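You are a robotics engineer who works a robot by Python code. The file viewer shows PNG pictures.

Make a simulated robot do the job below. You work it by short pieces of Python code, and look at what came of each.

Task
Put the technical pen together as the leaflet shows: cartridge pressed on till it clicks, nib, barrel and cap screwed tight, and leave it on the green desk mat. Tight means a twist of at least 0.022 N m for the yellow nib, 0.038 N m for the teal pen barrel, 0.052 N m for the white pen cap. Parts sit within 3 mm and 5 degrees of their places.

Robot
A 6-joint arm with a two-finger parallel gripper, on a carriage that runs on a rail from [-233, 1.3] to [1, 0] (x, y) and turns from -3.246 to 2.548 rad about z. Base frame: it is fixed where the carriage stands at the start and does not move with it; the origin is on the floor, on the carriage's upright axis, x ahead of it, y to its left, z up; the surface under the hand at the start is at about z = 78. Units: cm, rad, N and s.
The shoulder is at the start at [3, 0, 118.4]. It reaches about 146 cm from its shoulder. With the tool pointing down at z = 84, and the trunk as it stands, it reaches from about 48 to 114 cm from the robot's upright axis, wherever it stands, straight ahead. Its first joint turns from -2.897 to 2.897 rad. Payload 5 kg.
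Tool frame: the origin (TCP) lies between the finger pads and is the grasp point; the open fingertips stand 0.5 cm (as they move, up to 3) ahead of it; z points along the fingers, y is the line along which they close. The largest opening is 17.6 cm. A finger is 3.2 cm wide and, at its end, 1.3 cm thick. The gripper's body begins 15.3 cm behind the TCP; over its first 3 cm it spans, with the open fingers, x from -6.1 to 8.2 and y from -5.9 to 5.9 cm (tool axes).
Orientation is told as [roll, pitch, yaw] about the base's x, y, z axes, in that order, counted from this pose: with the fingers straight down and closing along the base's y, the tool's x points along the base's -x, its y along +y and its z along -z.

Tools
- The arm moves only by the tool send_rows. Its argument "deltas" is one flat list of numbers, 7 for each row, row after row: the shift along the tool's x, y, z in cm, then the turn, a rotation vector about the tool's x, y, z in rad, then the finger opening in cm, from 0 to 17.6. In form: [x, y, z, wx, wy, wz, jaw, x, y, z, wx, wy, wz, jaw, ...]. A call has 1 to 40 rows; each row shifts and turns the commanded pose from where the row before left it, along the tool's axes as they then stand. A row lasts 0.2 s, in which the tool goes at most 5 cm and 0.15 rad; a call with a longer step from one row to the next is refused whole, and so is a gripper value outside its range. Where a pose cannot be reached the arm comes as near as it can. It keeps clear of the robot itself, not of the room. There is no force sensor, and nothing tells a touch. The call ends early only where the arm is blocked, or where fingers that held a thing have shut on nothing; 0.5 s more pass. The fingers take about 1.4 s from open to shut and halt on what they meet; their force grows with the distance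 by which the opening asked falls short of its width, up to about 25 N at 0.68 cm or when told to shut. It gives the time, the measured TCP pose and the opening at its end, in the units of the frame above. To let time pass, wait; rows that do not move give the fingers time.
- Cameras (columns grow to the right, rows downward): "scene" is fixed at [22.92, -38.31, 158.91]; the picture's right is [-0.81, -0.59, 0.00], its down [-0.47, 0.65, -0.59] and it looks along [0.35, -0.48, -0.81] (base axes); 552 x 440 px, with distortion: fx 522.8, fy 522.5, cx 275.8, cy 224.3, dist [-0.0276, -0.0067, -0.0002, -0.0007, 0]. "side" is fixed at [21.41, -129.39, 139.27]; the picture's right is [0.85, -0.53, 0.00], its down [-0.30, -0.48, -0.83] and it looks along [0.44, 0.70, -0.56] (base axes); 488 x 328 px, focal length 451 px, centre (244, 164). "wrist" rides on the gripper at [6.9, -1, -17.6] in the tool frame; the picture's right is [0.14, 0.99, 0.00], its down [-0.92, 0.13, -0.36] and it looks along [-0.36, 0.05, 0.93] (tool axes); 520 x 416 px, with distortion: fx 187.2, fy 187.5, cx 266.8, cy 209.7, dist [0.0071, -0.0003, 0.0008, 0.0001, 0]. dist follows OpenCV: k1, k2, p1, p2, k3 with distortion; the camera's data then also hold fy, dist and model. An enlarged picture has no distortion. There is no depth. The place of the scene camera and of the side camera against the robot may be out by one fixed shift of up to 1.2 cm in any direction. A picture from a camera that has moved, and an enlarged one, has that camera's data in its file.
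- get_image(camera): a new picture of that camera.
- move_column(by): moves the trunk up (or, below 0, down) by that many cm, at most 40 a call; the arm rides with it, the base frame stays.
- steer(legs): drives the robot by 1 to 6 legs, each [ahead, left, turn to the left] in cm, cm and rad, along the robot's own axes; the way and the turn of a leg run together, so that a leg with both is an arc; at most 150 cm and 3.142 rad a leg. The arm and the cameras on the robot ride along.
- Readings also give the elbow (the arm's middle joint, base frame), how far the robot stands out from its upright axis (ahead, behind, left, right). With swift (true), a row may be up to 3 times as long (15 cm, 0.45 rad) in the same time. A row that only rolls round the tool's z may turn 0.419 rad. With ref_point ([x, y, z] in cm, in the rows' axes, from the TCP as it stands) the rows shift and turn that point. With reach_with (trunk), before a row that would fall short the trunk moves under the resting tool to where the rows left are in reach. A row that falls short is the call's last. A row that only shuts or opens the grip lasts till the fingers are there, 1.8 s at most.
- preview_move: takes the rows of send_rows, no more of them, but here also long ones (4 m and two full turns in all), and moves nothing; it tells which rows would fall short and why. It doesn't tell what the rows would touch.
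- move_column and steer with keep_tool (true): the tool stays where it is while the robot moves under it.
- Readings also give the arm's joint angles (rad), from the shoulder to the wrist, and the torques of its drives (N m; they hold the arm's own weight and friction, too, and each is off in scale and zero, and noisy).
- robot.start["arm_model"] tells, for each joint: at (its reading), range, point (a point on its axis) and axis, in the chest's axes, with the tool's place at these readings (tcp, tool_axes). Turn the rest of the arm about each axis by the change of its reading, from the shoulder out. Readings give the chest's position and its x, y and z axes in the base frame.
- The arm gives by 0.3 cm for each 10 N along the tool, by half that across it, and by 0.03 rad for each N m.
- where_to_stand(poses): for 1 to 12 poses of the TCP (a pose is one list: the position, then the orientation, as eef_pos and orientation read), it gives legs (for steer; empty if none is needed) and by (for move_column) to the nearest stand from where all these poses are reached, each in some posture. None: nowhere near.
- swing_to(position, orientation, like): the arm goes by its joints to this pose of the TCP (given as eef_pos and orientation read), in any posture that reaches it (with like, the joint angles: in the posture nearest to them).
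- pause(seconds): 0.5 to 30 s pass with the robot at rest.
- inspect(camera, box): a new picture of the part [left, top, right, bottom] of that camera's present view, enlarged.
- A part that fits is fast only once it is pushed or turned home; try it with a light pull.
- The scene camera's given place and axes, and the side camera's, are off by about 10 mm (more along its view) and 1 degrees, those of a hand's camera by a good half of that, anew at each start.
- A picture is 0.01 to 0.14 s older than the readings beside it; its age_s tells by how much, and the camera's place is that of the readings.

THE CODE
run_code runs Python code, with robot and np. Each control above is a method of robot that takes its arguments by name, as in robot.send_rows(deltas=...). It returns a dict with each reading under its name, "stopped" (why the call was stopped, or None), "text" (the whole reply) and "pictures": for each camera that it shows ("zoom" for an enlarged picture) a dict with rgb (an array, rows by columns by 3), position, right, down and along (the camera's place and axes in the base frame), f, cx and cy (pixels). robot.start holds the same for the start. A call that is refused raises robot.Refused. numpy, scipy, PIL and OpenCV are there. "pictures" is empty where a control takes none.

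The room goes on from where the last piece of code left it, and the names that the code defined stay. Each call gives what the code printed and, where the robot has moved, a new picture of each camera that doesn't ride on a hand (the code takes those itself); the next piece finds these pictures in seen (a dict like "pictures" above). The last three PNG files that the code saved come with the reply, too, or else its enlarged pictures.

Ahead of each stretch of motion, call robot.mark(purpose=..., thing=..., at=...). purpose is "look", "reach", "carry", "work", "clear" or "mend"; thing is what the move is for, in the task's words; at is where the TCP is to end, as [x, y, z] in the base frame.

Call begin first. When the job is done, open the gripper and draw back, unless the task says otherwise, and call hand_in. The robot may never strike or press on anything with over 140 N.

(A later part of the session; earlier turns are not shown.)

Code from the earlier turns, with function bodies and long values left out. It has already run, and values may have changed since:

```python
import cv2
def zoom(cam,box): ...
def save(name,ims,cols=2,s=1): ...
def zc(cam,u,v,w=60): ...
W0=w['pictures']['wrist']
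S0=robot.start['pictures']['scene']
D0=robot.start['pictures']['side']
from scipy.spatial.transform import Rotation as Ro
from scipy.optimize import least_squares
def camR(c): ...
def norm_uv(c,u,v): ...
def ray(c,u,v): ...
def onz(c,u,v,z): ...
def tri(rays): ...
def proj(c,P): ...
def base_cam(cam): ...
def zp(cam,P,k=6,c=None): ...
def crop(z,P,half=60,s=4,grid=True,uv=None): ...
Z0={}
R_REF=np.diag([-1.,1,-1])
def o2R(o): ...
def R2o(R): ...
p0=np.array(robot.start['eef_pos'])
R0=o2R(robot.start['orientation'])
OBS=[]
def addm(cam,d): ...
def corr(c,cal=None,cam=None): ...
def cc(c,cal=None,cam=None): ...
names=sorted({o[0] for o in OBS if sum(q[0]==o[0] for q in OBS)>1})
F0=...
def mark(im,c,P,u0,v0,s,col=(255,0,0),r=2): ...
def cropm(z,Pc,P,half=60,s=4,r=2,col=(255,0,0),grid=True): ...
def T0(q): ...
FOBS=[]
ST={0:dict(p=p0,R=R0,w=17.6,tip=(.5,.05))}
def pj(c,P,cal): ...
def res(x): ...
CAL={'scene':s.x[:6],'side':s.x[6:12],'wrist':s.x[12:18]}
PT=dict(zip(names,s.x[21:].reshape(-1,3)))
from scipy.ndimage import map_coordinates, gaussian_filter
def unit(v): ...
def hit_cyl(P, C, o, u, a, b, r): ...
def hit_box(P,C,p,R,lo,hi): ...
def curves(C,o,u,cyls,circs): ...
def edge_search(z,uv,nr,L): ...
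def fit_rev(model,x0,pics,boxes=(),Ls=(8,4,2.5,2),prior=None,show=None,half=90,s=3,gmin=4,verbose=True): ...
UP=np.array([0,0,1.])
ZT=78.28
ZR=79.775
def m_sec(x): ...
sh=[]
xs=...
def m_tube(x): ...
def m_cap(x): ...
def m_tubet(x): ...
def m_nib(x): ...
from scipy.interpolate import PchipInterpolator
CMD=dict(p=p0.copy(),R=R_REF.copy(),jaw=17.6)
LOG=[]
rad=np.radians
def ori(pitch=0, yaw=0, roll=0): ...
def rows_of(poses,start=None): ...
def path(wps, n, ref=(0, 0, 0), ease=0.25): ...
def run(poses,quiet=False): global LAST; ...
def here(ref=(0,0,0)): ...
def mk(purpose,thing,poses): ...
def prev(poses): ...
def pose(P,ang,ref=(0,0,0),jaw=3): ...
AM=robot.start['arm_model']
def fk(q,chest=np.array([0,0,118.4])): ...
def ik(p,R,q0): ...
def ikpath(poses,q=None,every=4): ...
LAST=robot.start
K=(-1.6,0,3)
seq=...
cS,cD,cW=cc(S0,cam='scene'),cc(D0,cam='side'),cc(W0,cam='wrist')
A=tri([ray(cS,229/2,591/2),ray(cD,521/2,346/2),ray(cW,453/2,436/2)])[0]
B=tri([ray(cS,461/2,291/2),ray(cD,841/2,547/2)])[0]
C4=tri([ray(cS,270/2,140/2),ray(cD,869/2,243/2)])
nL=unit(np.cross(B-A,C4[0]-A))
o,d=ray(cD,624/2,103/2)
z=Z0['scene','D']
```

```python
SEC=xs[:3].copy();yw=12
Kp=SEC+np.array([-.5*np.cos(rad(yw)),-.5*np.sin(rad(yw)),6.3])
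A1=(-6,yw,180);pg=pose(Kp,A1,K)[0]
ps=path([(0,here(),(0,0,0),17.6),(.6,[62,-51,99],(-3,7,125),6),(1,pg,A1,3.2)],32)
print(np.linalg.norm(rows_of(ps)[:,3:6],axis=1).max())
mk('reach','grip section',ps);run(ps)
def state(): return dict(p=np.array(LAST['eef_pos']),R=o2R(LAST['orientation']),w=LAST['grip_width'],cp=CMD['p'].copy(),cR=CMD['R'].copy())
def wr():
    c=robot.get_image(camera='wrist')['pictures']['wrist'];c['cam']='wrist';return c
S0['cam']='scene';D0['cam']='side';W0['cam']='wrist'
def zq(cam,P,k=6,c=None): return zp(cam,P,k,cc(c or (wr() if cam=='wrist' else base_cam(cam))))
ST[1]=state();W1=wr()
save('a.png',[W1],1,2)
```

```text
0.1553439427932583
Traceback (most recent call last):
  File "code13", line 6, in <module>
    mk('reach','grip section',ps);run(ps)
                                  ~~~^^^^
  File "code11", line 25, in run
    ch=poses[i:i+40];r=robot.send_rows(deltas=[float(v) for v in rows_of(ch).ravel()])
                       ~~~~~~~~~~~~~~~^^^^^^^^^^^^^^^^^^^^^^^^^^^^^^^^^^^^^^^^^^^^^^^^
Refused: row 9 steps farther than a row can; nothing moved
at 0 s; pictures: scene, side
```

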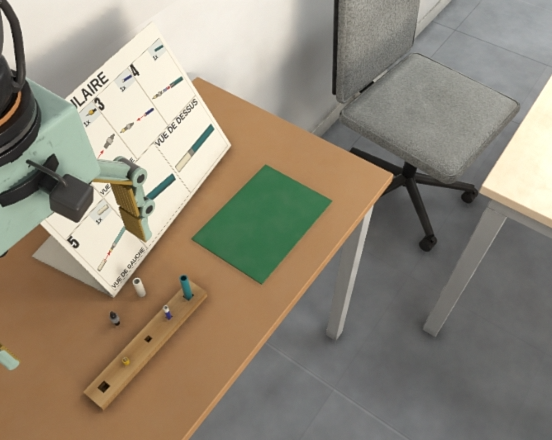

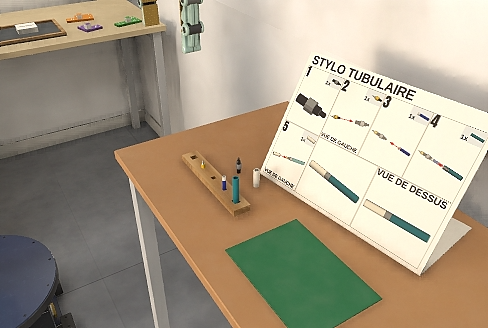

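```python
_path=path
def path(wps,n,ref=(0,0,0),ease=.25):
    while True:
        ps=_path(wps,n,ref,ease);r=rows_of(ps,pose(wps[0][1],wps[0][2],ref)[:2])
        if np.linalg.norm(r[:,3:6],axis=1).max()<.145 and np.linalg.norm(r[:,:3],axis=1).max()<4: return ps
        n+=1
ps=path([(0,here(),(0,0,0),17.6),(.6,[62,-51,99],(-3,7,125),6),(1,pg,A1,3.2)],32)
mk('reach','grip section',ps);run(ps)
def state(): return dict(p=np.array(LAST['eef_pos']),R=o2R(LAST['orientation']),w=LAST['grip_width'],cp=CMD['p'].copy(),cR=CMD['R'].copy())
def wr():
    c=robot.get_image(camera='wrist')['pictures']['wrist'];c['cam']='wrist';return c
S0['cam']='scene';D0['cam']='side';W0['cam']='wrist'
def zq(cam,P,k=6,c=None): return zp(cam,P,k,cc(c or (wr() if cam=='wrist' else base_cam(cam))))
ST[1]=state();W1=wr()
save('a.png',[W1],1,2)
```

```text
t 7.5 pos [68.06, -53.52, 87.11] err [ 0.106 -0.233 -0.201] rot err [ 0.004  0.002 -0.   ] grip 3.32 
  q [0.656, 0.909, 0.0, 1.571, -0.115, 0.735, 2.361] tq [0.04, -85.67, -0.71, -21.29, 0.08, -0.16, -0.85] stopped None
at 8 s; pictures: scene, side, a.png
```

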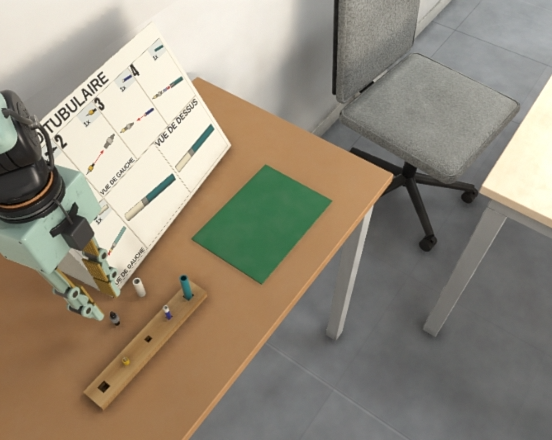

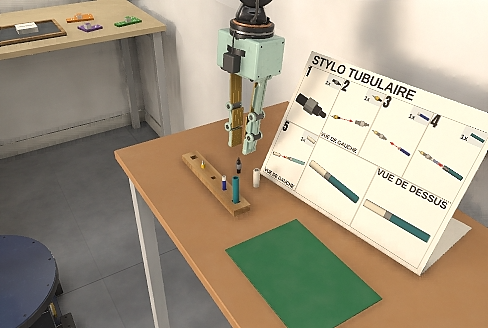

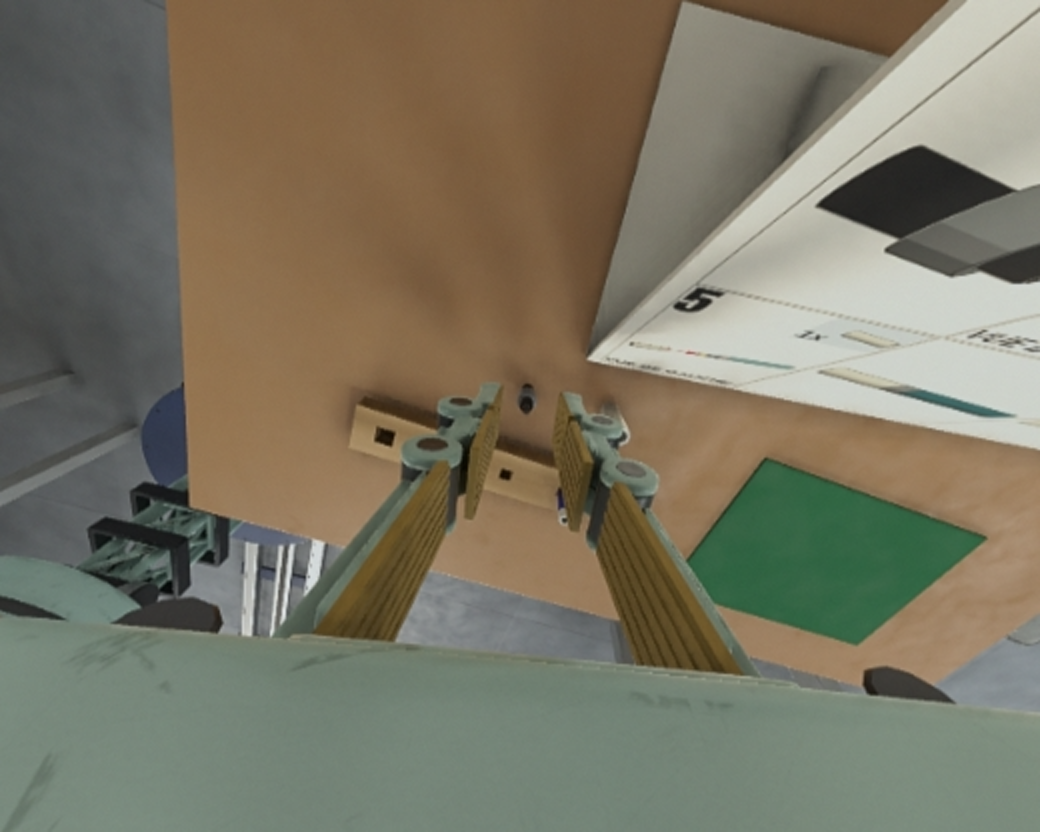

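```python
def Tm(i,q): return ST[i]['p']+np.atleast_2d(q)@ST[i]['R'].T
g1=zq('side',Tm(1,[0,0,-14])[0],2);g2=zq('scene',Tm(1,[0,0,-14])[0],2.4)
box=np.array([[x,y,z] for x in(-6.1,8.2) for y in(-5.9,5.9) for z in (-15.3,-18.3)])
save('a.png',[mark(cv2.resize(g['rgb'],None,fx=1.6,fy=1.6),cc(g),Tm(1,np.r_[box,[[6.9,-1,-17.6]]]),0,0,1.6) for g in (g1,g2)],2)
F1=[zq(c,Tm(1,[0,0,3])[0]) for c in ['scene','side','wrist']]
cs=[[sx*1.6,sy*1.66,3] for sx in(1,-1) for sy in (1,-1)]
save('b.png',[cropm(z,Tm(1,[0,0,3]),Tm(1,cs),130,3) for z in F1],2)
Z1={k:zq('wrist',PT[k]) for k in ['H0pp','H2pp','l1','m1','m3','m4']}
save('c.png',[cropm(z,PT[k],np.array(list(PT.values())),100 if k[0]=='H' else 50,2.5 if k[0]=='H' else 5) for k,z in Z1.items()],3)
```

```text
at 8 s; pictures: a.png, b.png, c.png
```

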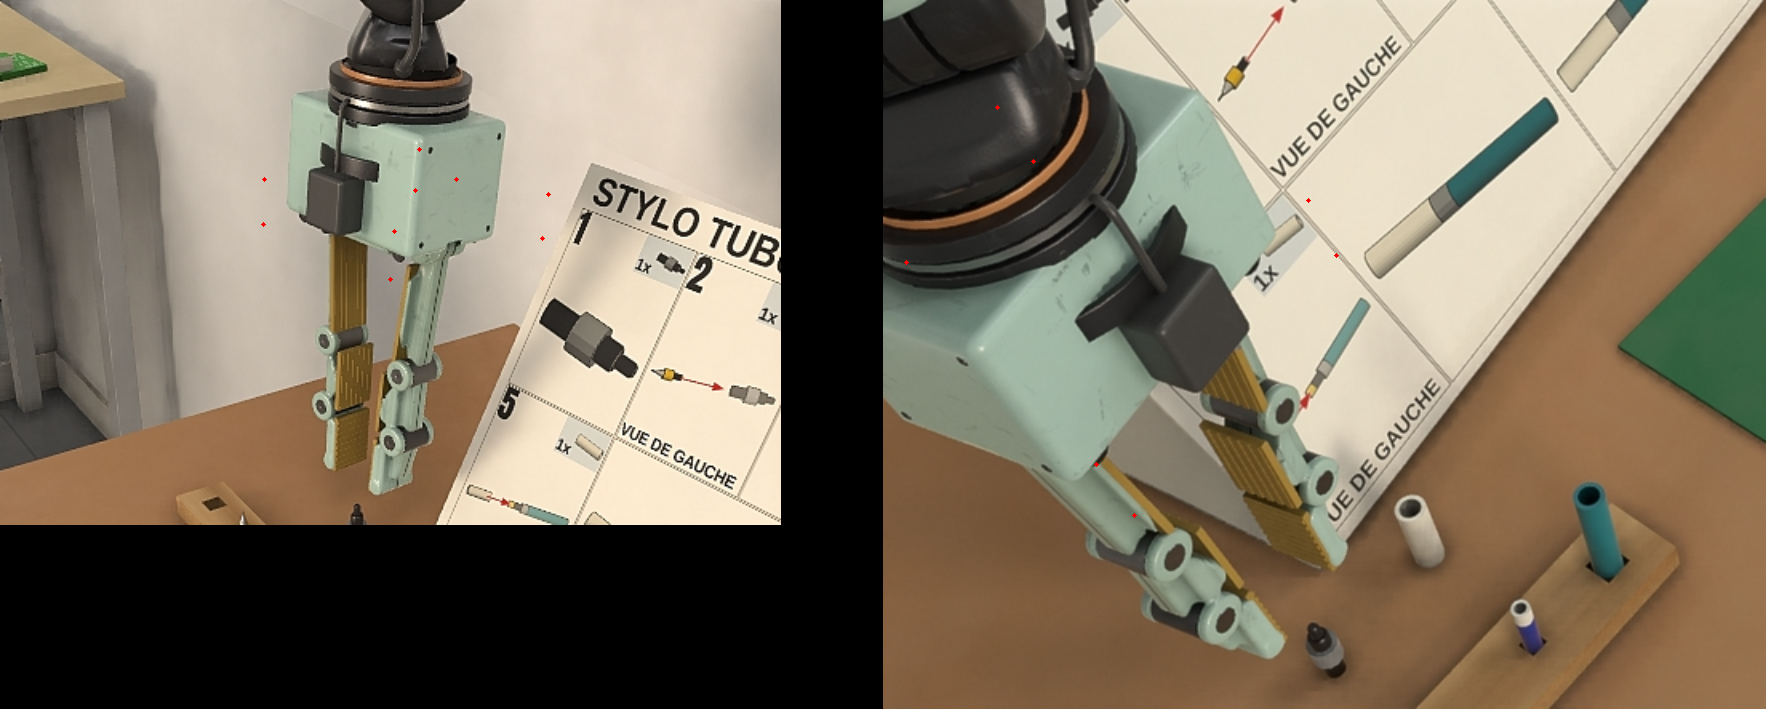

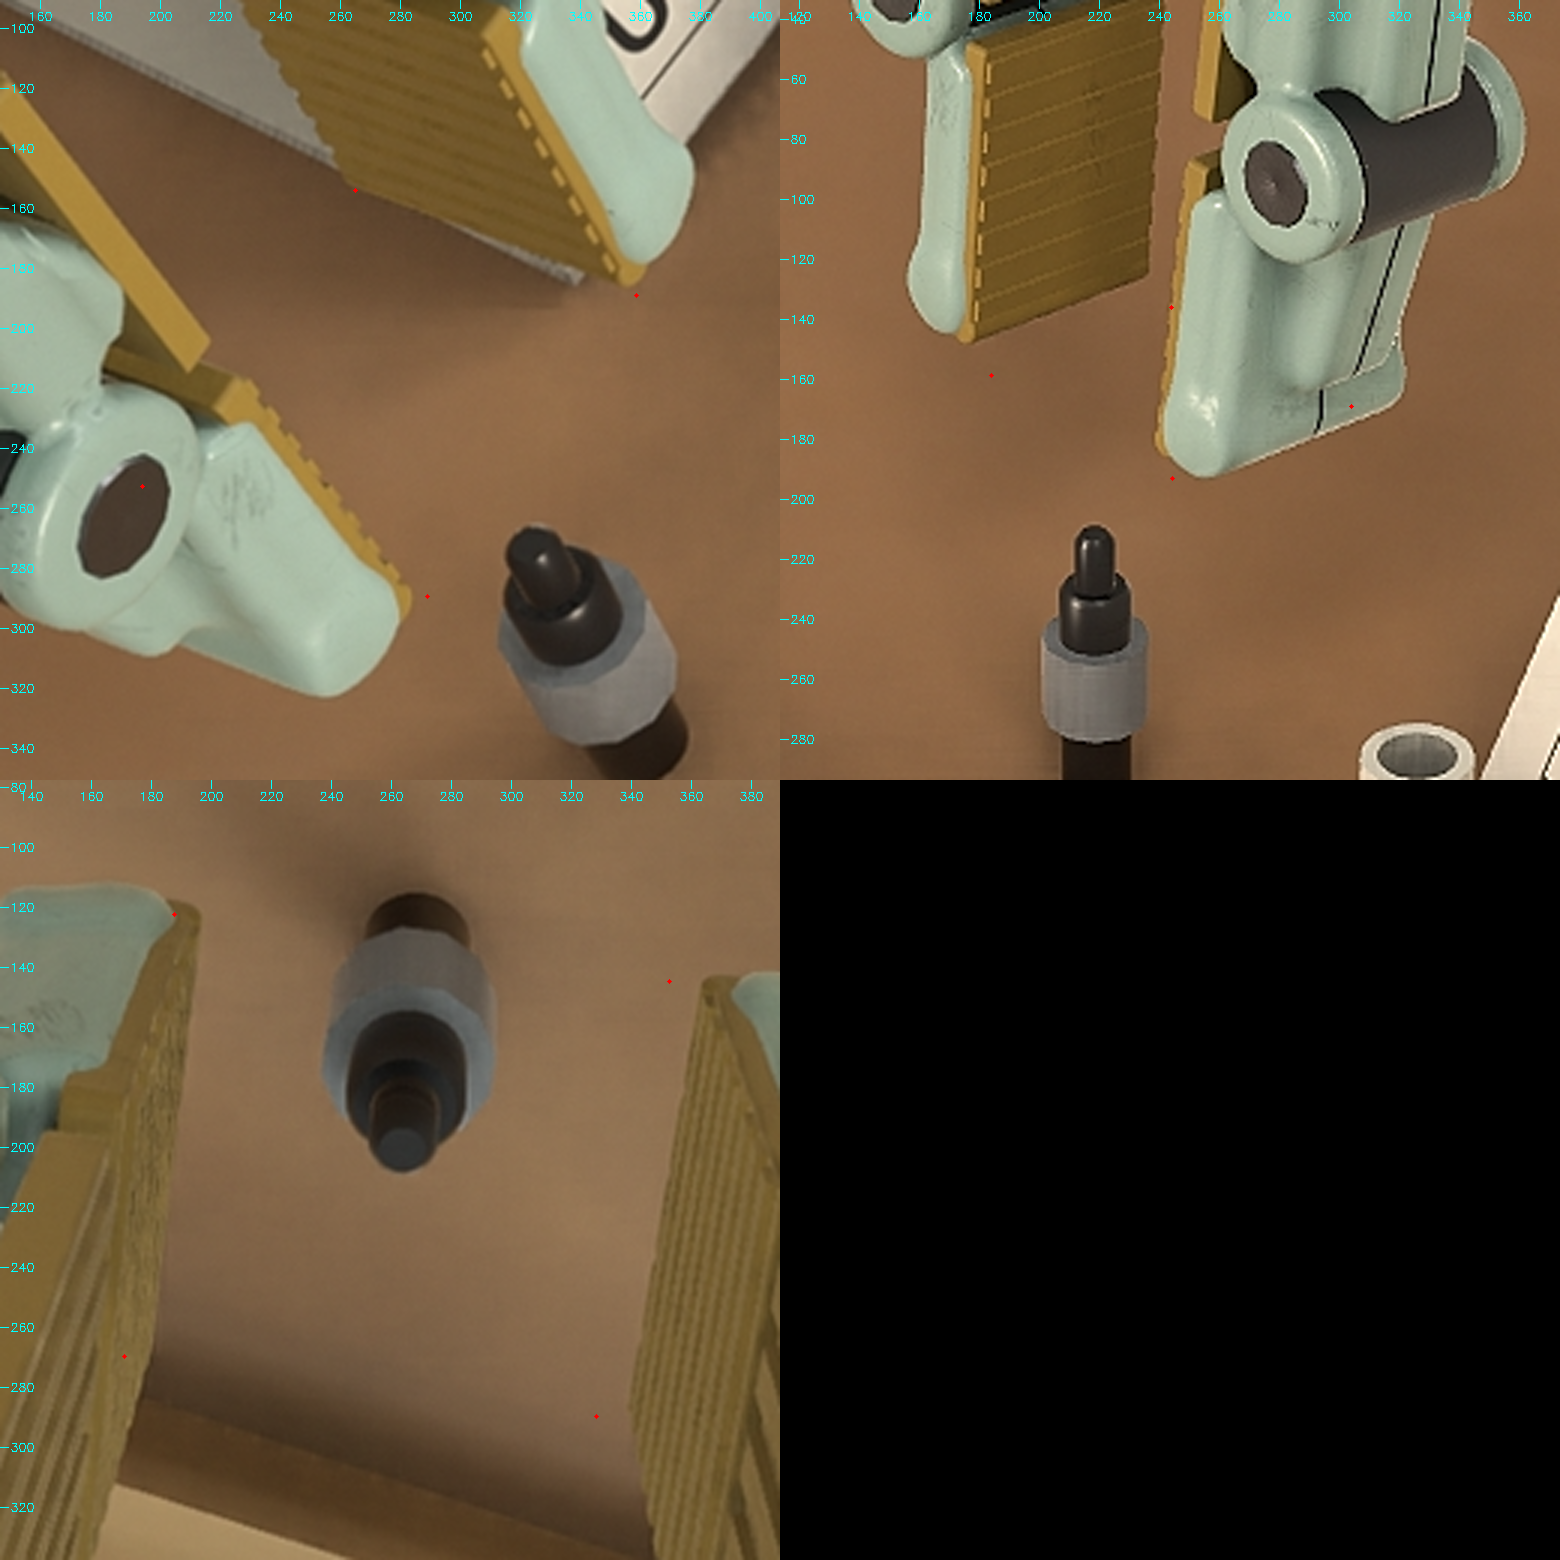

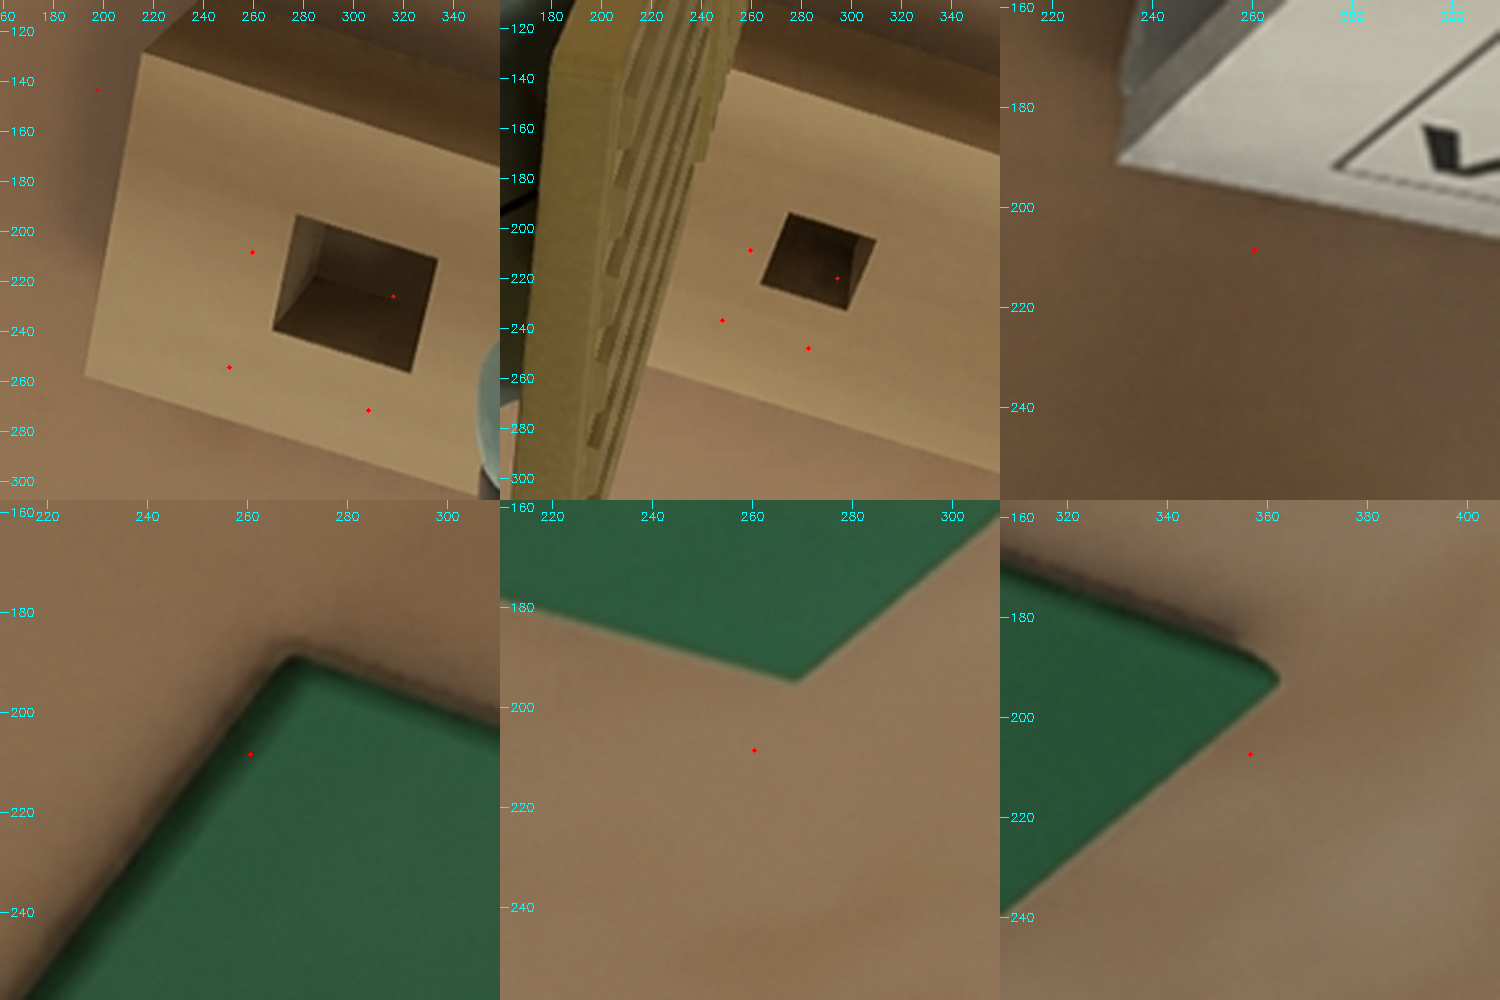

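```python
print('cam in tool',ST[1]['R'].T@(W1['position']-ST[1]['p']));print((ST[1]['R'].T@camR(W1)).T)
print(Ro.from_matrix((ST[1]['R'].T@camR(W1))@(R0.T@camR(W0)).T).as_rotvec()*1000)
for z in list(Z0.values())+F0: z['st']=0
for z in list(Z1.values())+F1: z['st']=1
def cuv(z,Pc,half,s,X,Y,cols=3):
    u,v=np.round(proj(cc(z),Pc)[0]);w=2*half*s
    return u-half+(X%w+.5)/s-.5,v-half+(Y%w+.5)/s-.5
for n,k,X,Y,sg in [('Rpp','H0pp',142,52,1),('Rmp','H0pp',84,376,1),('H0pp','H0pp',296,213,.7),('H0pm','H0pp',438,258,.7),('H0mm','H0pp',411,373,.7),('H0mp','H0pp',272,329,.7),('H2pp','H2pp',789,211,.7),('H2pm','H2pp',877,239,.7),('H2mm','H2pp',847,311,.7),('H2mp','H2pp',760,283,.7),('l1','l1',1335,166,1),('m1','m1',297,668,2),('m3','m3',797,683,1.5),('m4','m4',1287,679,1.5)]:
    OBS.append((n,Z1[k],*cuv(Z1[k],PT[k],*((100,2.5) if k[0]=='H' else (50,5)),X,Y),sg))
Pc=Tm(1,[0,0,3])
OBS.append(('sec',F1[2],*cuv(F1[2],Pc,130,3,402,1150),.7))
for z,sx,sy,X,Y in [(F1[0],-1,1,625,290),(F1[0],1,1,344,184),(F1[0],-1,-1,415,595),(F1[1],-1,-1,974,343),(F1[1],1,-1,1149,274),(F1[1],-1,1,1154,449),(F1[2],1,-1,203,907),(F1[2],1,1,701,976),(F1[2],-1,1,628,1406)]:
    FOBS.append((1,sx,sy,z,*cuv(z,Pc,130,3,X,Y),1.3))
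ST[0]['W']=W0;ST[1]['W']=W1;ST[1]['tip']=(2.9,.3)
def bundle(sp=.05,sr=.002,verbose=True):
    global CAL,PT,CT,HW,names
    names=sorted({o[0] for o in OBS if sum(q[0]==o[0] for q in OBS)>1})
    ids=sorted({f[0] for f in FOBS}|{o[1]['st'] for o in OBS if o[1]['cam']=='wrist'})
    Rn=R0.T@camR(W0);pn=np.array([6.9,-1,-17.6]);N=19+8*len(ids)
    def unpack(x):
        cal={'scene':x[:6],'side':x[6:12]};ct=(pn+x[12:15],Rn@Ro.from_rotvec(x[15:18]).as_matrix());S={}
        for i,y in zip(ids,x[19:N].reshape(-1,8)): S[i]=(ST[i]['p']+y[:3],Ro.from_rotvec(y[3:6]).as_matrix()@ST[i]['R'],ST[i]['w']/2+y[6],ST[i]['tip'][0]+y[7],y)
        return cal,ct,x[18],S,dict(zip(names,x[N:].reshape(-1,3)))
    def res(x):
        cal,ct,hw,S,P=unpack(x);r=[];fx={k:corr(c,cal) for k,c in (('scene',S0),('side',D0))}
        def pj(c,X):
            if c['cam']=='wrist': s=S[c['st']];p,R=s[0]+s[1]@ct[0],s[1]@ct[1]
            else: p,R=fx[c['cam']]
            q=(X-p)@R;return np.array([c['cx']+c['f']*q[0]/q[2],c['cy']+c['f']*q[1]/q[2]])
        for i,sx,sy,c,u,v,s in FOBS: r+=list((pj(c,S[i][0]+S[i][1]@[sx*hw,sy*S[i][2],S[i][3]])-[u,v])/s)
        for n,c,u,v,s in OBS:
            if n in P: r+=list((pj(c,P[n])-[u,v])/s)
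        for i in ids: y=S[i][4];r+=[*y[:3]/sp,*y[3:6]/sr,y[6]/.06,y[7]/ST[i]['tip'][1]]
        r+=[(hw-1.59)/.05,*x[:3],*x[3:6]/.015,*x[6:9],*x[9:12]/.015,*x[12:15]/.6,*x[15:18]/.01]
        for ch in ('HR','m'):
            zs=np.array([P[n][2] for n in names if n[0] in ch]);r+=list((zs-zs.mean())/.01)
        return np.array(r)
    x0=np.r_[np.zeros(18),1.6,np.zeros(8*len(ids)),np.concatenate([PT[n] if n in PT else tri([ray(cc(o[1]),o[2],o[3]) for o in OBS if o[0]==n])[0] for n in names])]
    s=least_squares(res,x0);cal,CT,HW,S,PT=unpack(s.x);CAL.update(cal)
    print('cost',s.cost,len(s.fun),'max',abs(s.fun).max(),'cam in tool',CT[0],'hw',HW)
    for i in ids:
        ST[i].update(tp=S[i][0],tR=S[i][1]);print(i,'true-read',S[i][4][:3],S[i][4][3:6]*1000,'open',round(2*S[i][2],3),'tip',round(S[i][3],3))
    if verbose:
        for n in names:print(n,PT[n],end='; ')
bundle()
print(np.linalg.norm(PT['m1']-PT['m4']),np.linalg.norm(PT['Rpp']-PT['Rpm']))
```

```text
cam in tool [  6.928  -0.966 -17.759]
[[ 0.141  0.99  -0.001]
 [-0.923  0.131 -0.361]
 [-0.358  0.052  0.932]]
[ 0.419  2.029 -0.131]
cost 36.32451307181799 260 max 2.556860806819753 cam in tool [  7.653  -0.89  -18.676] hw 1.6026066906826388
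0 true-read [ 0.006 -0.024 -0.041] [ 0.019  0.448 -0.008] open 17.712 tip 0.509
1 true-read [-0.002  0.02   0.035] [-0.446 -0.683  0.117] open 3.368 tip 3.058
H0mm [ 58.948 -45.046  79.202]; H0mp [ 58.962 -43.571  79.197]; H0pm [ 60.419 -45.052  79.2  ]; H0pp [ 60.429 -43.582  79.197]; H2mm [ 59.081 -54.874  79.203]; H2mp [ 59.102 -53.864  79.199]; H2pm [ 60.088 -54.883  79.199]; H2pp [ 60.106 -53.876  79.197]; H4mm [ 58.789 -65.16   79.2  ]; H4mp [ 58.788 -63.723  79.194]; H4pp [ 60.237 -63.725  79.199]; Rmm [ 57.471 -66.927  79.195]; Rmp [ 57.696 -41.783  79.199]; Rpm [ 61.493 -66.968  79.198]; Rpp [ 61.726 -41.824  79.194]; bar [ 59.492 -64.421  85.377]; cap [ 67.345 -60.408  82.053]; cart [ 59.54  -59.412  82.665]; l1 [ 71.127 -57.774  78.733]; l2 [ 77.31  -97.766  78.715]; m1 [ 67.942 -74.568  77.892]; m2 [ 50.899 -74.424  77.894]; m3 [ 50.695 -98.563  77.894]; m4 [ 67.733 -98.719  77.894]; nibtip [ 59.644 -49.34   81.502]; sec [ 66.745 -53.69   81.777]; 24.151098990160307 25.145393589578465
at 8 s; pictures: none, as the robot has not moved
```

```python
Rn=Ro.from_matrix([ST[i]['R'].T@camR(ST[i]['W']) for i in (0,1)]).mean().as_matrix();pn=np.array([6.9,-1,-17.62])
def avg_state(s):
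    if 'p_raw' not in s: s['p_raw']=s['p'];s['R_raw']=s['R']
    R2=camR(s['W'])@Rn.T;p2=s['W']['position']-R2@pn
    s['p']=(s['p_raw']+p2)/2;s['R']=Ro.from_matrix([s['R_raw'],R2]).mean().as_matrix()
for i in (0,1): avg_state(ST[i]);print(ST[i]['p'],ST[i]['p_raw'])
print([wr()['position'] for i in range(2)],F1[2]['position'])
bundle(.08,.002)
print(np.linalg.norm(PT['m1']-PT['m4']),np.linalg.norm(PT['Rpp']-PT['Rpm']))
_corr=corr
def corr(c,cal=None,cam=None):
    if (cam or c['cam'])!='wrist': return _corr(c,cal,cam)
    if 'st' in c and 'tp' in ST[c['st']]: p,R=ST[c['st']]['tp'],ST[c['st']]['tR']
    else: R=camR(c)@Rn.T;p=c['position']-R@pn
    return p+R@CT[0],R@CT[1]
print('sec in tool',ST[1]['tR'].T@(PT['sec']-ST[1]['tp']), 'true-cmd',ST[1]['tp']-CMD['p'],ST[0]['tp']-p0)
```

```text
[ 55.15  -47.44  111.349] [ 55.12 -47.36 111.36]
[ 68.092 -53.529  87.173] [ 68.06 -53.52  87.11]
[array([ 76.45, -50.82, 104.04]), array([ 76.45, -50.82, 104.04])] [ 76.45 -50.82 104.04]
cost 34.37453671389561 260 max 2.212370628514666 cam in tool [  7.622  -0.891 -18.593] hw 1.596033432253132
0 true-read [ 0.027 -0.014 -0.064] [0.117 0.33  0.275] open 17.639 tip 0.509
1 true-read [-0.018  0.004  0.051] [-0.329 -0.761  0.21 ] open 3.354 tip 3.044
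H0mm [ 59.004 -45.111  79.312]; H0mp [ 59.018 -43.643  79.307]; H0pm [ 60.469 -45.117  79.311]; H0pp [ 60.479 -43.652  79.308]; H2mm [ 59.141 -54.896  79.314]; H2mp [ 59.162 -53.891  79.31 ]; H2pm [ 60.144 -54.905  79.31 ]; H2pp [ 60.161 -53.902  79.307]; H4mm [ 58.854 -65.135  79.31 ]; H4mp [ 58.852 -63.705  79.305]; H4pp [ 60.295 -63.706  79.309]; Rmm [ 57.543 -66.895  79.305]; Rmp [ 57.758 -41.863  79.309]; Rpm [ 61.547 -66.934  79.309]; Rpp [ 61.769 -41.902  79.305]; bar [ 59.549 -64.402  85.461]; cap [ 67.368 -60.402  82.156]; cart [ 59.597 -59.414  82.761]; l1 [ 71.136 -57.777  78.853]; l2 [ 77.311 -97.584  78.831]; m1 [ 67.973 -74.497  78.008]; m2 [ 51.004 -74.359  78.009]; m3 [ 50.814 -98.378  78.01 ]; m4 [ 67.775 -98.536  78.009]; nibtip [ 59.697 -49.388  81.603]; sec [ 66.77  -53.714  81.88 ]; 24.039572825996892 25.033406928643476
sec in tool [-0.749 -0.067  5.453] true-cmd [ 0.121 -0.238 -0.087] [ 0.057 -0.094 -0.076]
at 8 s; pictures: none, as the robot has not moved
```

```python
ZR=79.308;ZT=ZR-1.6
xs=fit_rev(m_sec,[*PT['sec'][:2],ZT,1.4,2.6,3.4,4.2,.45,.68,.46,.26],[Z0[c,'D'] for c in ['scene','side','wrist']]+[F1[2]],Ls=(3,2,2))
SEC=xs[:3].copy();OFF=ST[1]['tp']-CMD['p']
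Kg=SEC+np.array([-.5*np.cos(rad(yw)),-.5*np.sin(rad(yw)),1.1])
ps=path([(0,here(K),A1,3.2),(1,Kg-OFF,A1,2.4)],10,K)
mk('reach','grip section',ps);run(ps)
def snap():
    i=max(ST)+1;s=state();s['W']=wr();s['W']['st']=i;avg_state(s);s['tip']=(3.02,.05);ST[i]=s;return i
def zs(i,cam,P,k=6):
    z=zq(cam,np.ravel(P),k,ST[i]['W'] if cam=='wrist' else None);z['st']=i;return z
def Tm(i,q): return ST[i].get('tp',ST[i]['p'])+np.atleast_2d(q)@ST[i].get('tR',ST[i]['R']).T
def corners(i): return Tm(i,[[sx*1.6,sy*ST[i]['w']/2,3.03] for sx in(1,-1) for sy in (1,-1)])
i=snap();F2=[zs(i,c,SEC+[0,0,2]) for c in ['scene','side','wrist']]
print(ST[i]['p']-CMD['p'])
save('a.png',[cropm(z,SEC+[0,0,2],corners(i),100,2.6) for z in F2],3)
```

```text
n [106, 112, 102, 100] med 0.22 x [ 66.794 -53.724  77.703   1.402   2.619   3.401   4.22    0.458   0.684   0.463   0.249]
t 10.0 pos [68.05, -53.24, 81.68] err [ 0.002 -0.047 -0.026] rot err [-0.    -0.003  0.002] grip 2.43 
  q [0.654, 0.972, 0.0, 1.578, -0.129, 0.661, 2.381] tq [-2.65, -86.53, -3.29, -20.25, 0.1, -0.11, -0.66] stopped None
[ 0.001 -0.061 -0.047]
at 10 s; pictures: scene, side, a.png
```

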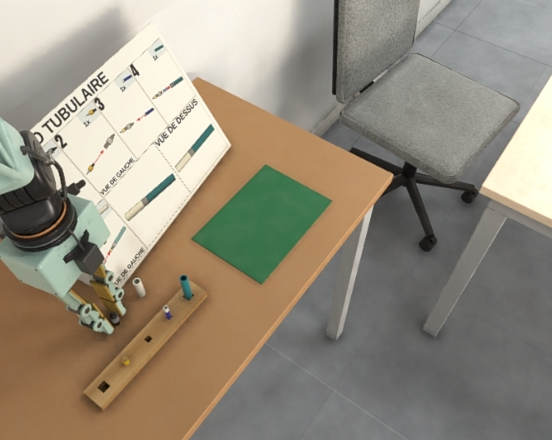

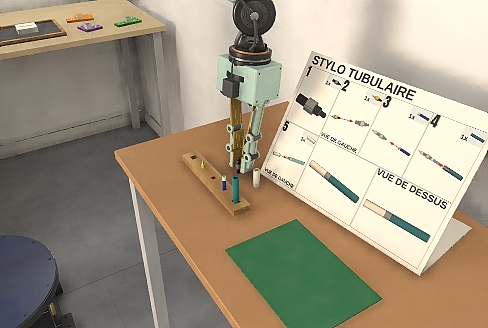

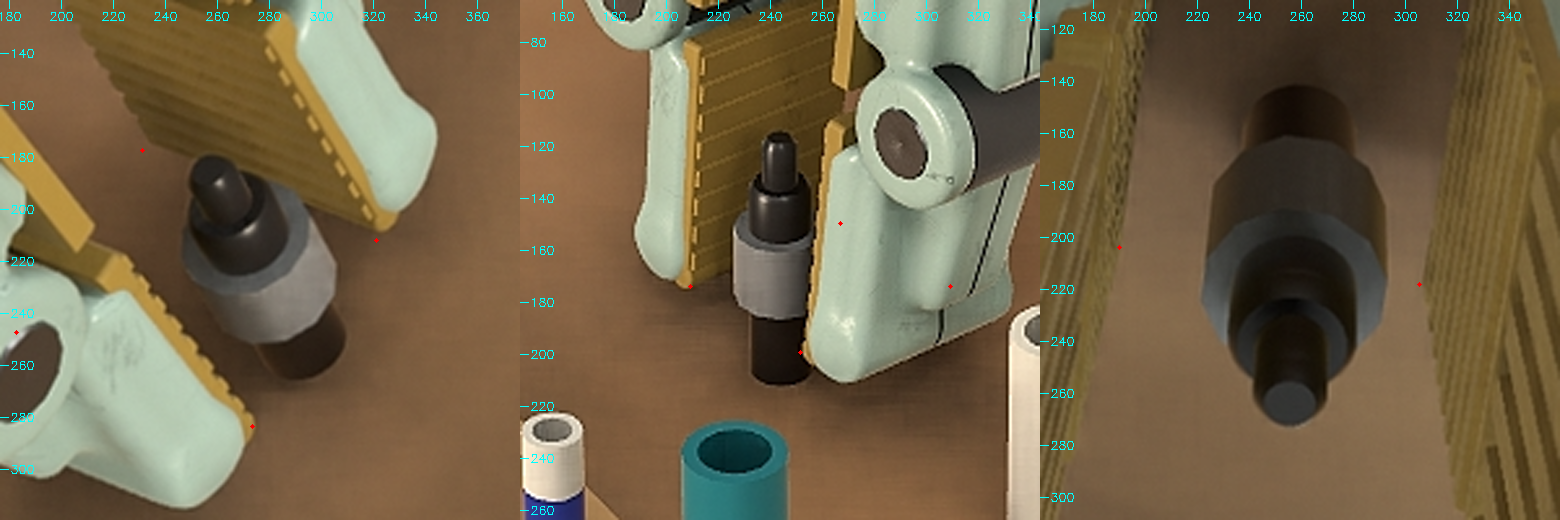

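```python
Pc=SEC+[0,0,2]
new=[(2,sx,sy,z,*cuv(z,Pc,100,2.6,X,Y),1.3) for z,sx,sy,X,Y in [(F2[0],-1,1,380,233),(F2[0],1,1,143,136),(F2[0],-1,-1,255,428),(F2[1],-1,-1,690,287),(F2[1],-1,1,804,355),(F2[2],-1,1,1422,287),(F2[2],-1,-1,1119,247)]]
OBS.append(('sec',F2[2],*cuv(F2[2],Pc,100,2.6,1290,401),.7));FOBS+=new
bundle(.06,.002,False)
def intool(i,P): return (np.atleast_2d(P)-ST[i]['tp'])@ST[i]['tR']
print(intool(2,[SEC+[0,0,1.4],SEC+[0,0,2.6],PT['sec']]),ST[2]['tp']-CMD['p'])
```

```text
cost 41.00532002040075 284 max 2.3332622964256005 cam in tool [  7.637  -0.898 -18.635] hw 1.6055387832877666
0 true-read [ 0.023  0.006 -0.045] [0.275 0.436 0.411] open 17.674 tip 0.508
1 true-read [-0.004  0.02   0.021] [-0.01  -0.329  0.22 ] open 3.36 tip 3.04
2 true-read [-0.014 -0.031  0.016] [-0.3   -0.848  0.088] open 2.497 tip 3.023
[[-1.038  0.165  2.692]
 [-1.16   0.167  1.498]
 [-1.318  0.141 -0.032]] [-0.013 -0.092 -0.031]
at 10 s; pictures: none, as the robot has not moved
```

```python
def hold(jaw,n=1,base=None):
    p,R=(base[0],base[1]) if base else (CMD['p'],CMD['R']);return [(p.copy(),R.copy(),jaw)]*n
d=CMD['R']@np.array([.04,.16,0])
ps=[(CMD['p']+d*.6,CMD['R'],2.4),(CMD['p']+d,CMD['R'],2.4),(CMD['p']+d,CMD['R'],1.7),(CMD['p']+d,CMD['R'],0)]
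mk('reach','grip section',ps);run(ps)
i=snap();F=[zs(i,c,SEC+[0,0,2]) for c in ['scene','side','wrist']]
save('a.png',[cropm(z,SEC+[0,0,2],corners(i),100,2.6) for z in F],3)
```

```text
t 11.5 pos [68.08, -53.31, 81.68] err [-0.04   0.032 -0.022] rot err [-0.    -0.003  0.002] grip 1.35 
  q [0.654, 0.972, 0.0, 1.574, -0.129, 0.663, 2.379] tq [-1.1, -84.85, -2.85, -19.94, 0.18, -0.12, -0.69] stopped None
at 12 s; pictures: scene, side, a.png
```

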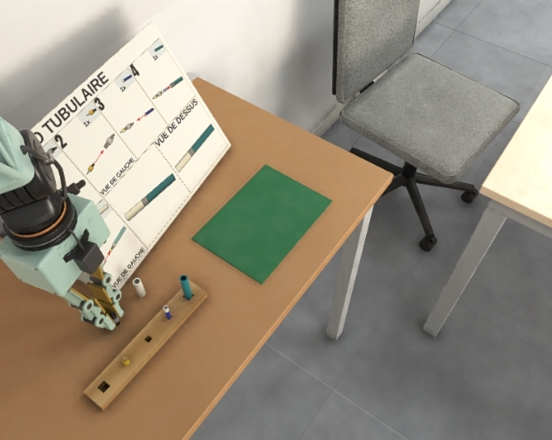

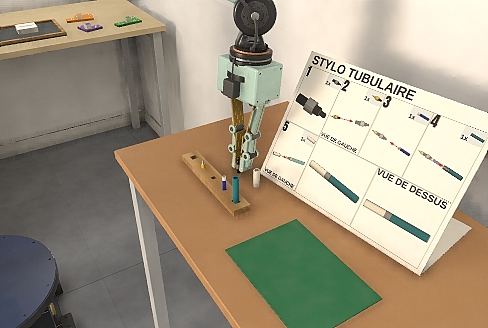

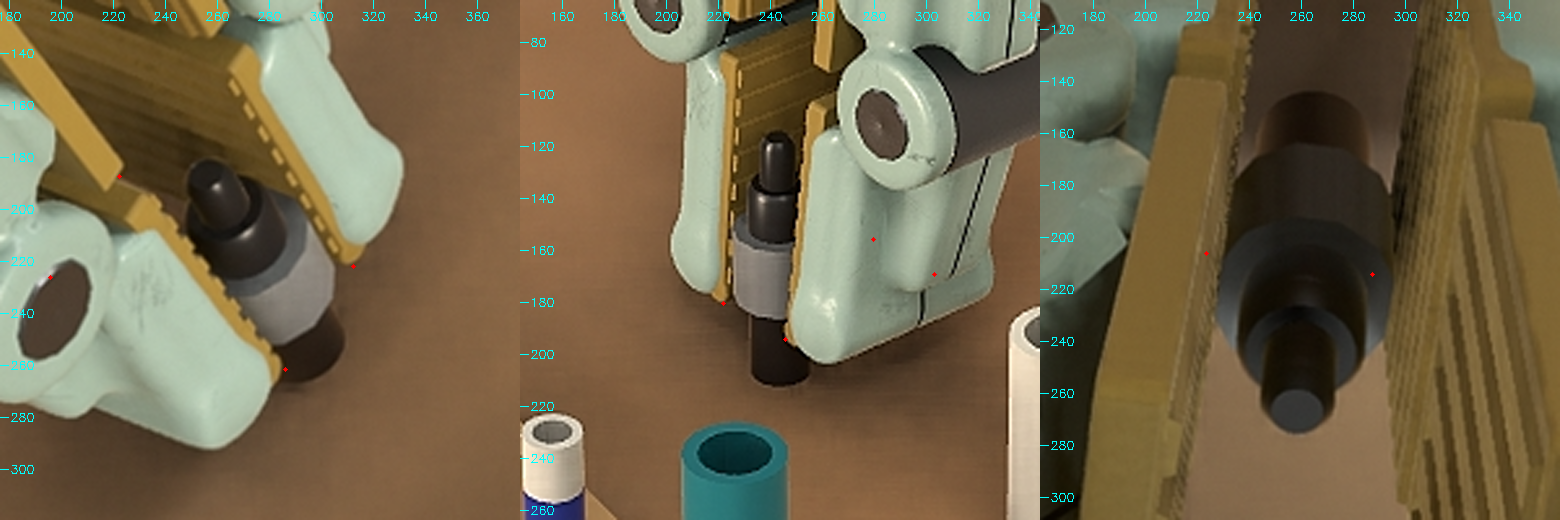

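```python
SC=[(0,1.4,.457,8),(1.4,2.61,.68,8),(2.61,3.31,.462,5),(3.41,4.11,.252,5)]
SCI=[(0,.457,24),(1.4,.68,24),(2.61,.68,24),(2.61,.462,20),(1.4,.457,20),(4.21,.19,12)]
def mk_model(u0,cyl,circ):
    u0=unit(u0);a=unit(np.cross(u0,[0,1,0]) if abs(u0[1])<.9 else np.cross(u0,[1,0,0]));b=np.cross(u0,a)
    def m(x): return np.array(x[:3]),unit(u0+x[3]*a+x[4]*b),cyl,circ
    return m
def fboxes(i):
    s=ST[i];p,R=s.get('tp',s['p']),s.get('tR',s['R']);h=s['w']/2
    return [(p,R,[-1.7,h-.02,-15],[1.7,h+1.45,3.1]),(p,R,[-1.7,-h-1.45,-15],[1.7,-h+.02,3.1]),(p,R,[-2,h+.3,-15],[2,h+2.8,0]),(p,R,[-2,-h-2.8,-15],[2,-h-.3,0]),(p,R,[-3.8,-6,-26],[3.8,6,-15.3]),(p,R,[-7,-2,-21],[8.2,2,-15.8])]
def fit_part(o,u,cyl,circ,pics,i=None,Ls=(6,4,2.5,2),prior=(1,1,1,.3,.3),**k):
    m=mk_model(u,cyl,circ);x=fit_rev(m,[*o,0,0],pics,fboxes(i) if i is not None else (),Ls,prior,verbose=False,**k);return m(x)[:2]
o,u=fit_part(SEC,UP,SC,SCI,F[:2],i);print(o,u,'in tool',(o-ST[i]['p'])@ST[i]['R'],u@ST[i]['R'])
IH=((o-ST[i]['p'])@ST[i]['R'],u@ST[i]['R'])
k0=here(K);A2=(84,0,180)
ps=path([(0,k0,A1,0),(.15,k0+[-.2,0,3.5],(-5,11,180),0),(.5,[61,-54,86],(28,4,180),0),(.8,[55,-54.4,83.5],(70,0,180),0),(1,[53.5,-54.4,ZT+1.6],A2,0)],36,K)
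mk('carry','grip section',ps);run(ps)
i=snap();Pc=Tm(i,IH[0]+2*IH[1]);F=[zs(i,c,Pc) for c in ['scene','side','wrist']]
save('a.png',[cropm(z,Pc,corners(i),100,2.6) for z in F],3)
```

```text
[ 66.797 -53.682  77.685] [0.002 0.004 1.   ] in tool [-0.946  0.002  4.111] [-0.099 -0.002 -0.995]
t 19.0 pos [50.68, -54.38, 81.24] err [-0.004  0.02   0.027] rot err [ 0.003 -0.003 -0.001] grip 1.35 
  q [1.309, 1.302, 0.0, 2.093, 1.847, 1.534, -0.243] tq [0.06, -78.22, -1.99, 3.06, -0.97, 3.99, -1.0] stopped None
at 19 s; pictures: scene, side, a.png
```

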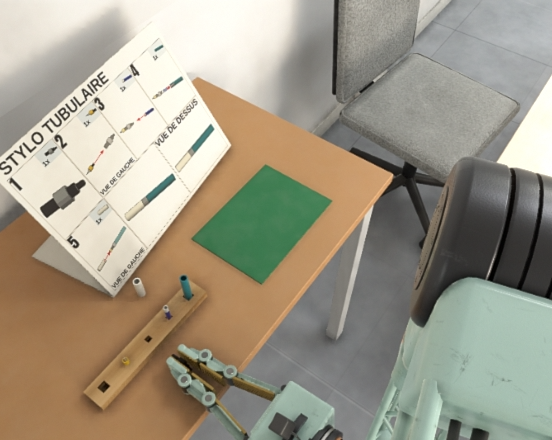

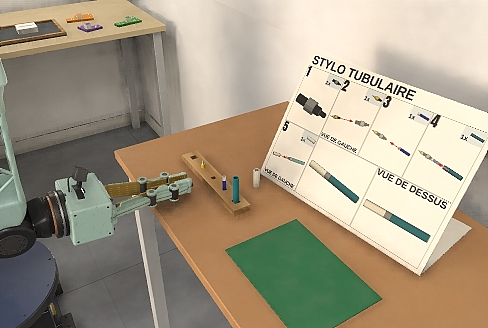

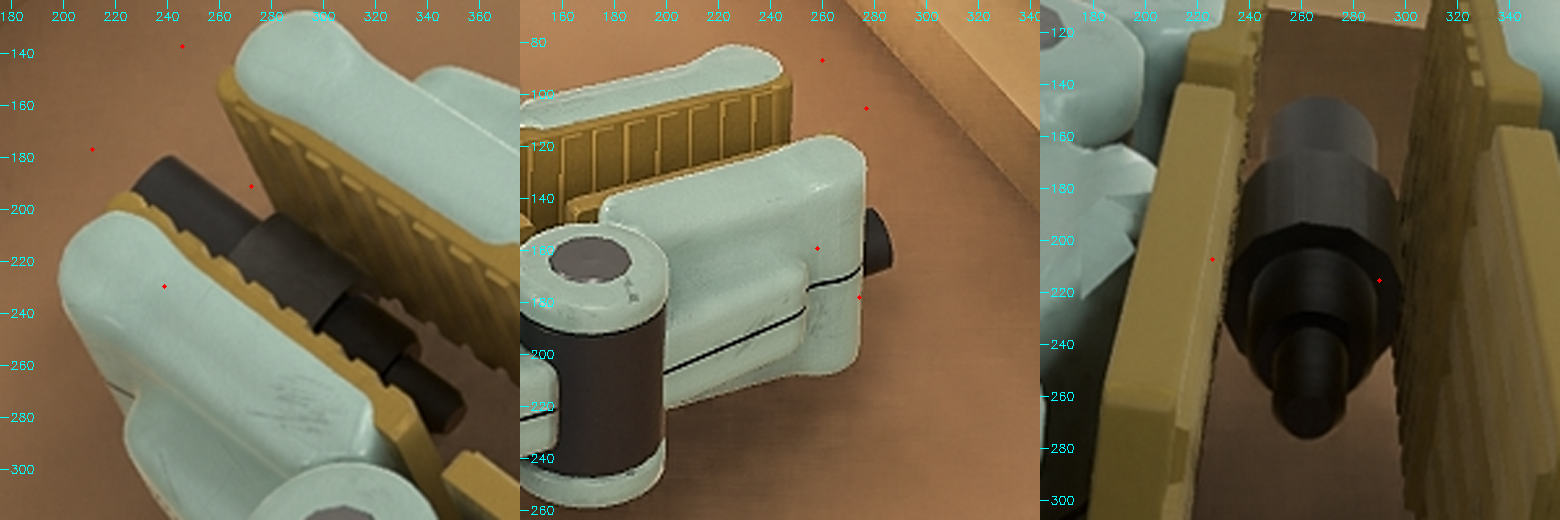

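```python
F4=F;Pc4=Pc;I4=i
Z4={k:zs(i,'wrist',PT[k]) for k in ['H0pp','nibtip','H2pp','cart','H4mp','m3']}
save('c.png',[cropm(z,PT[k],np.array(list(PT.values())),80,2.5) for k,z in Z4.items()],3)
```

```text
at 19 s; pictures: c.png
```

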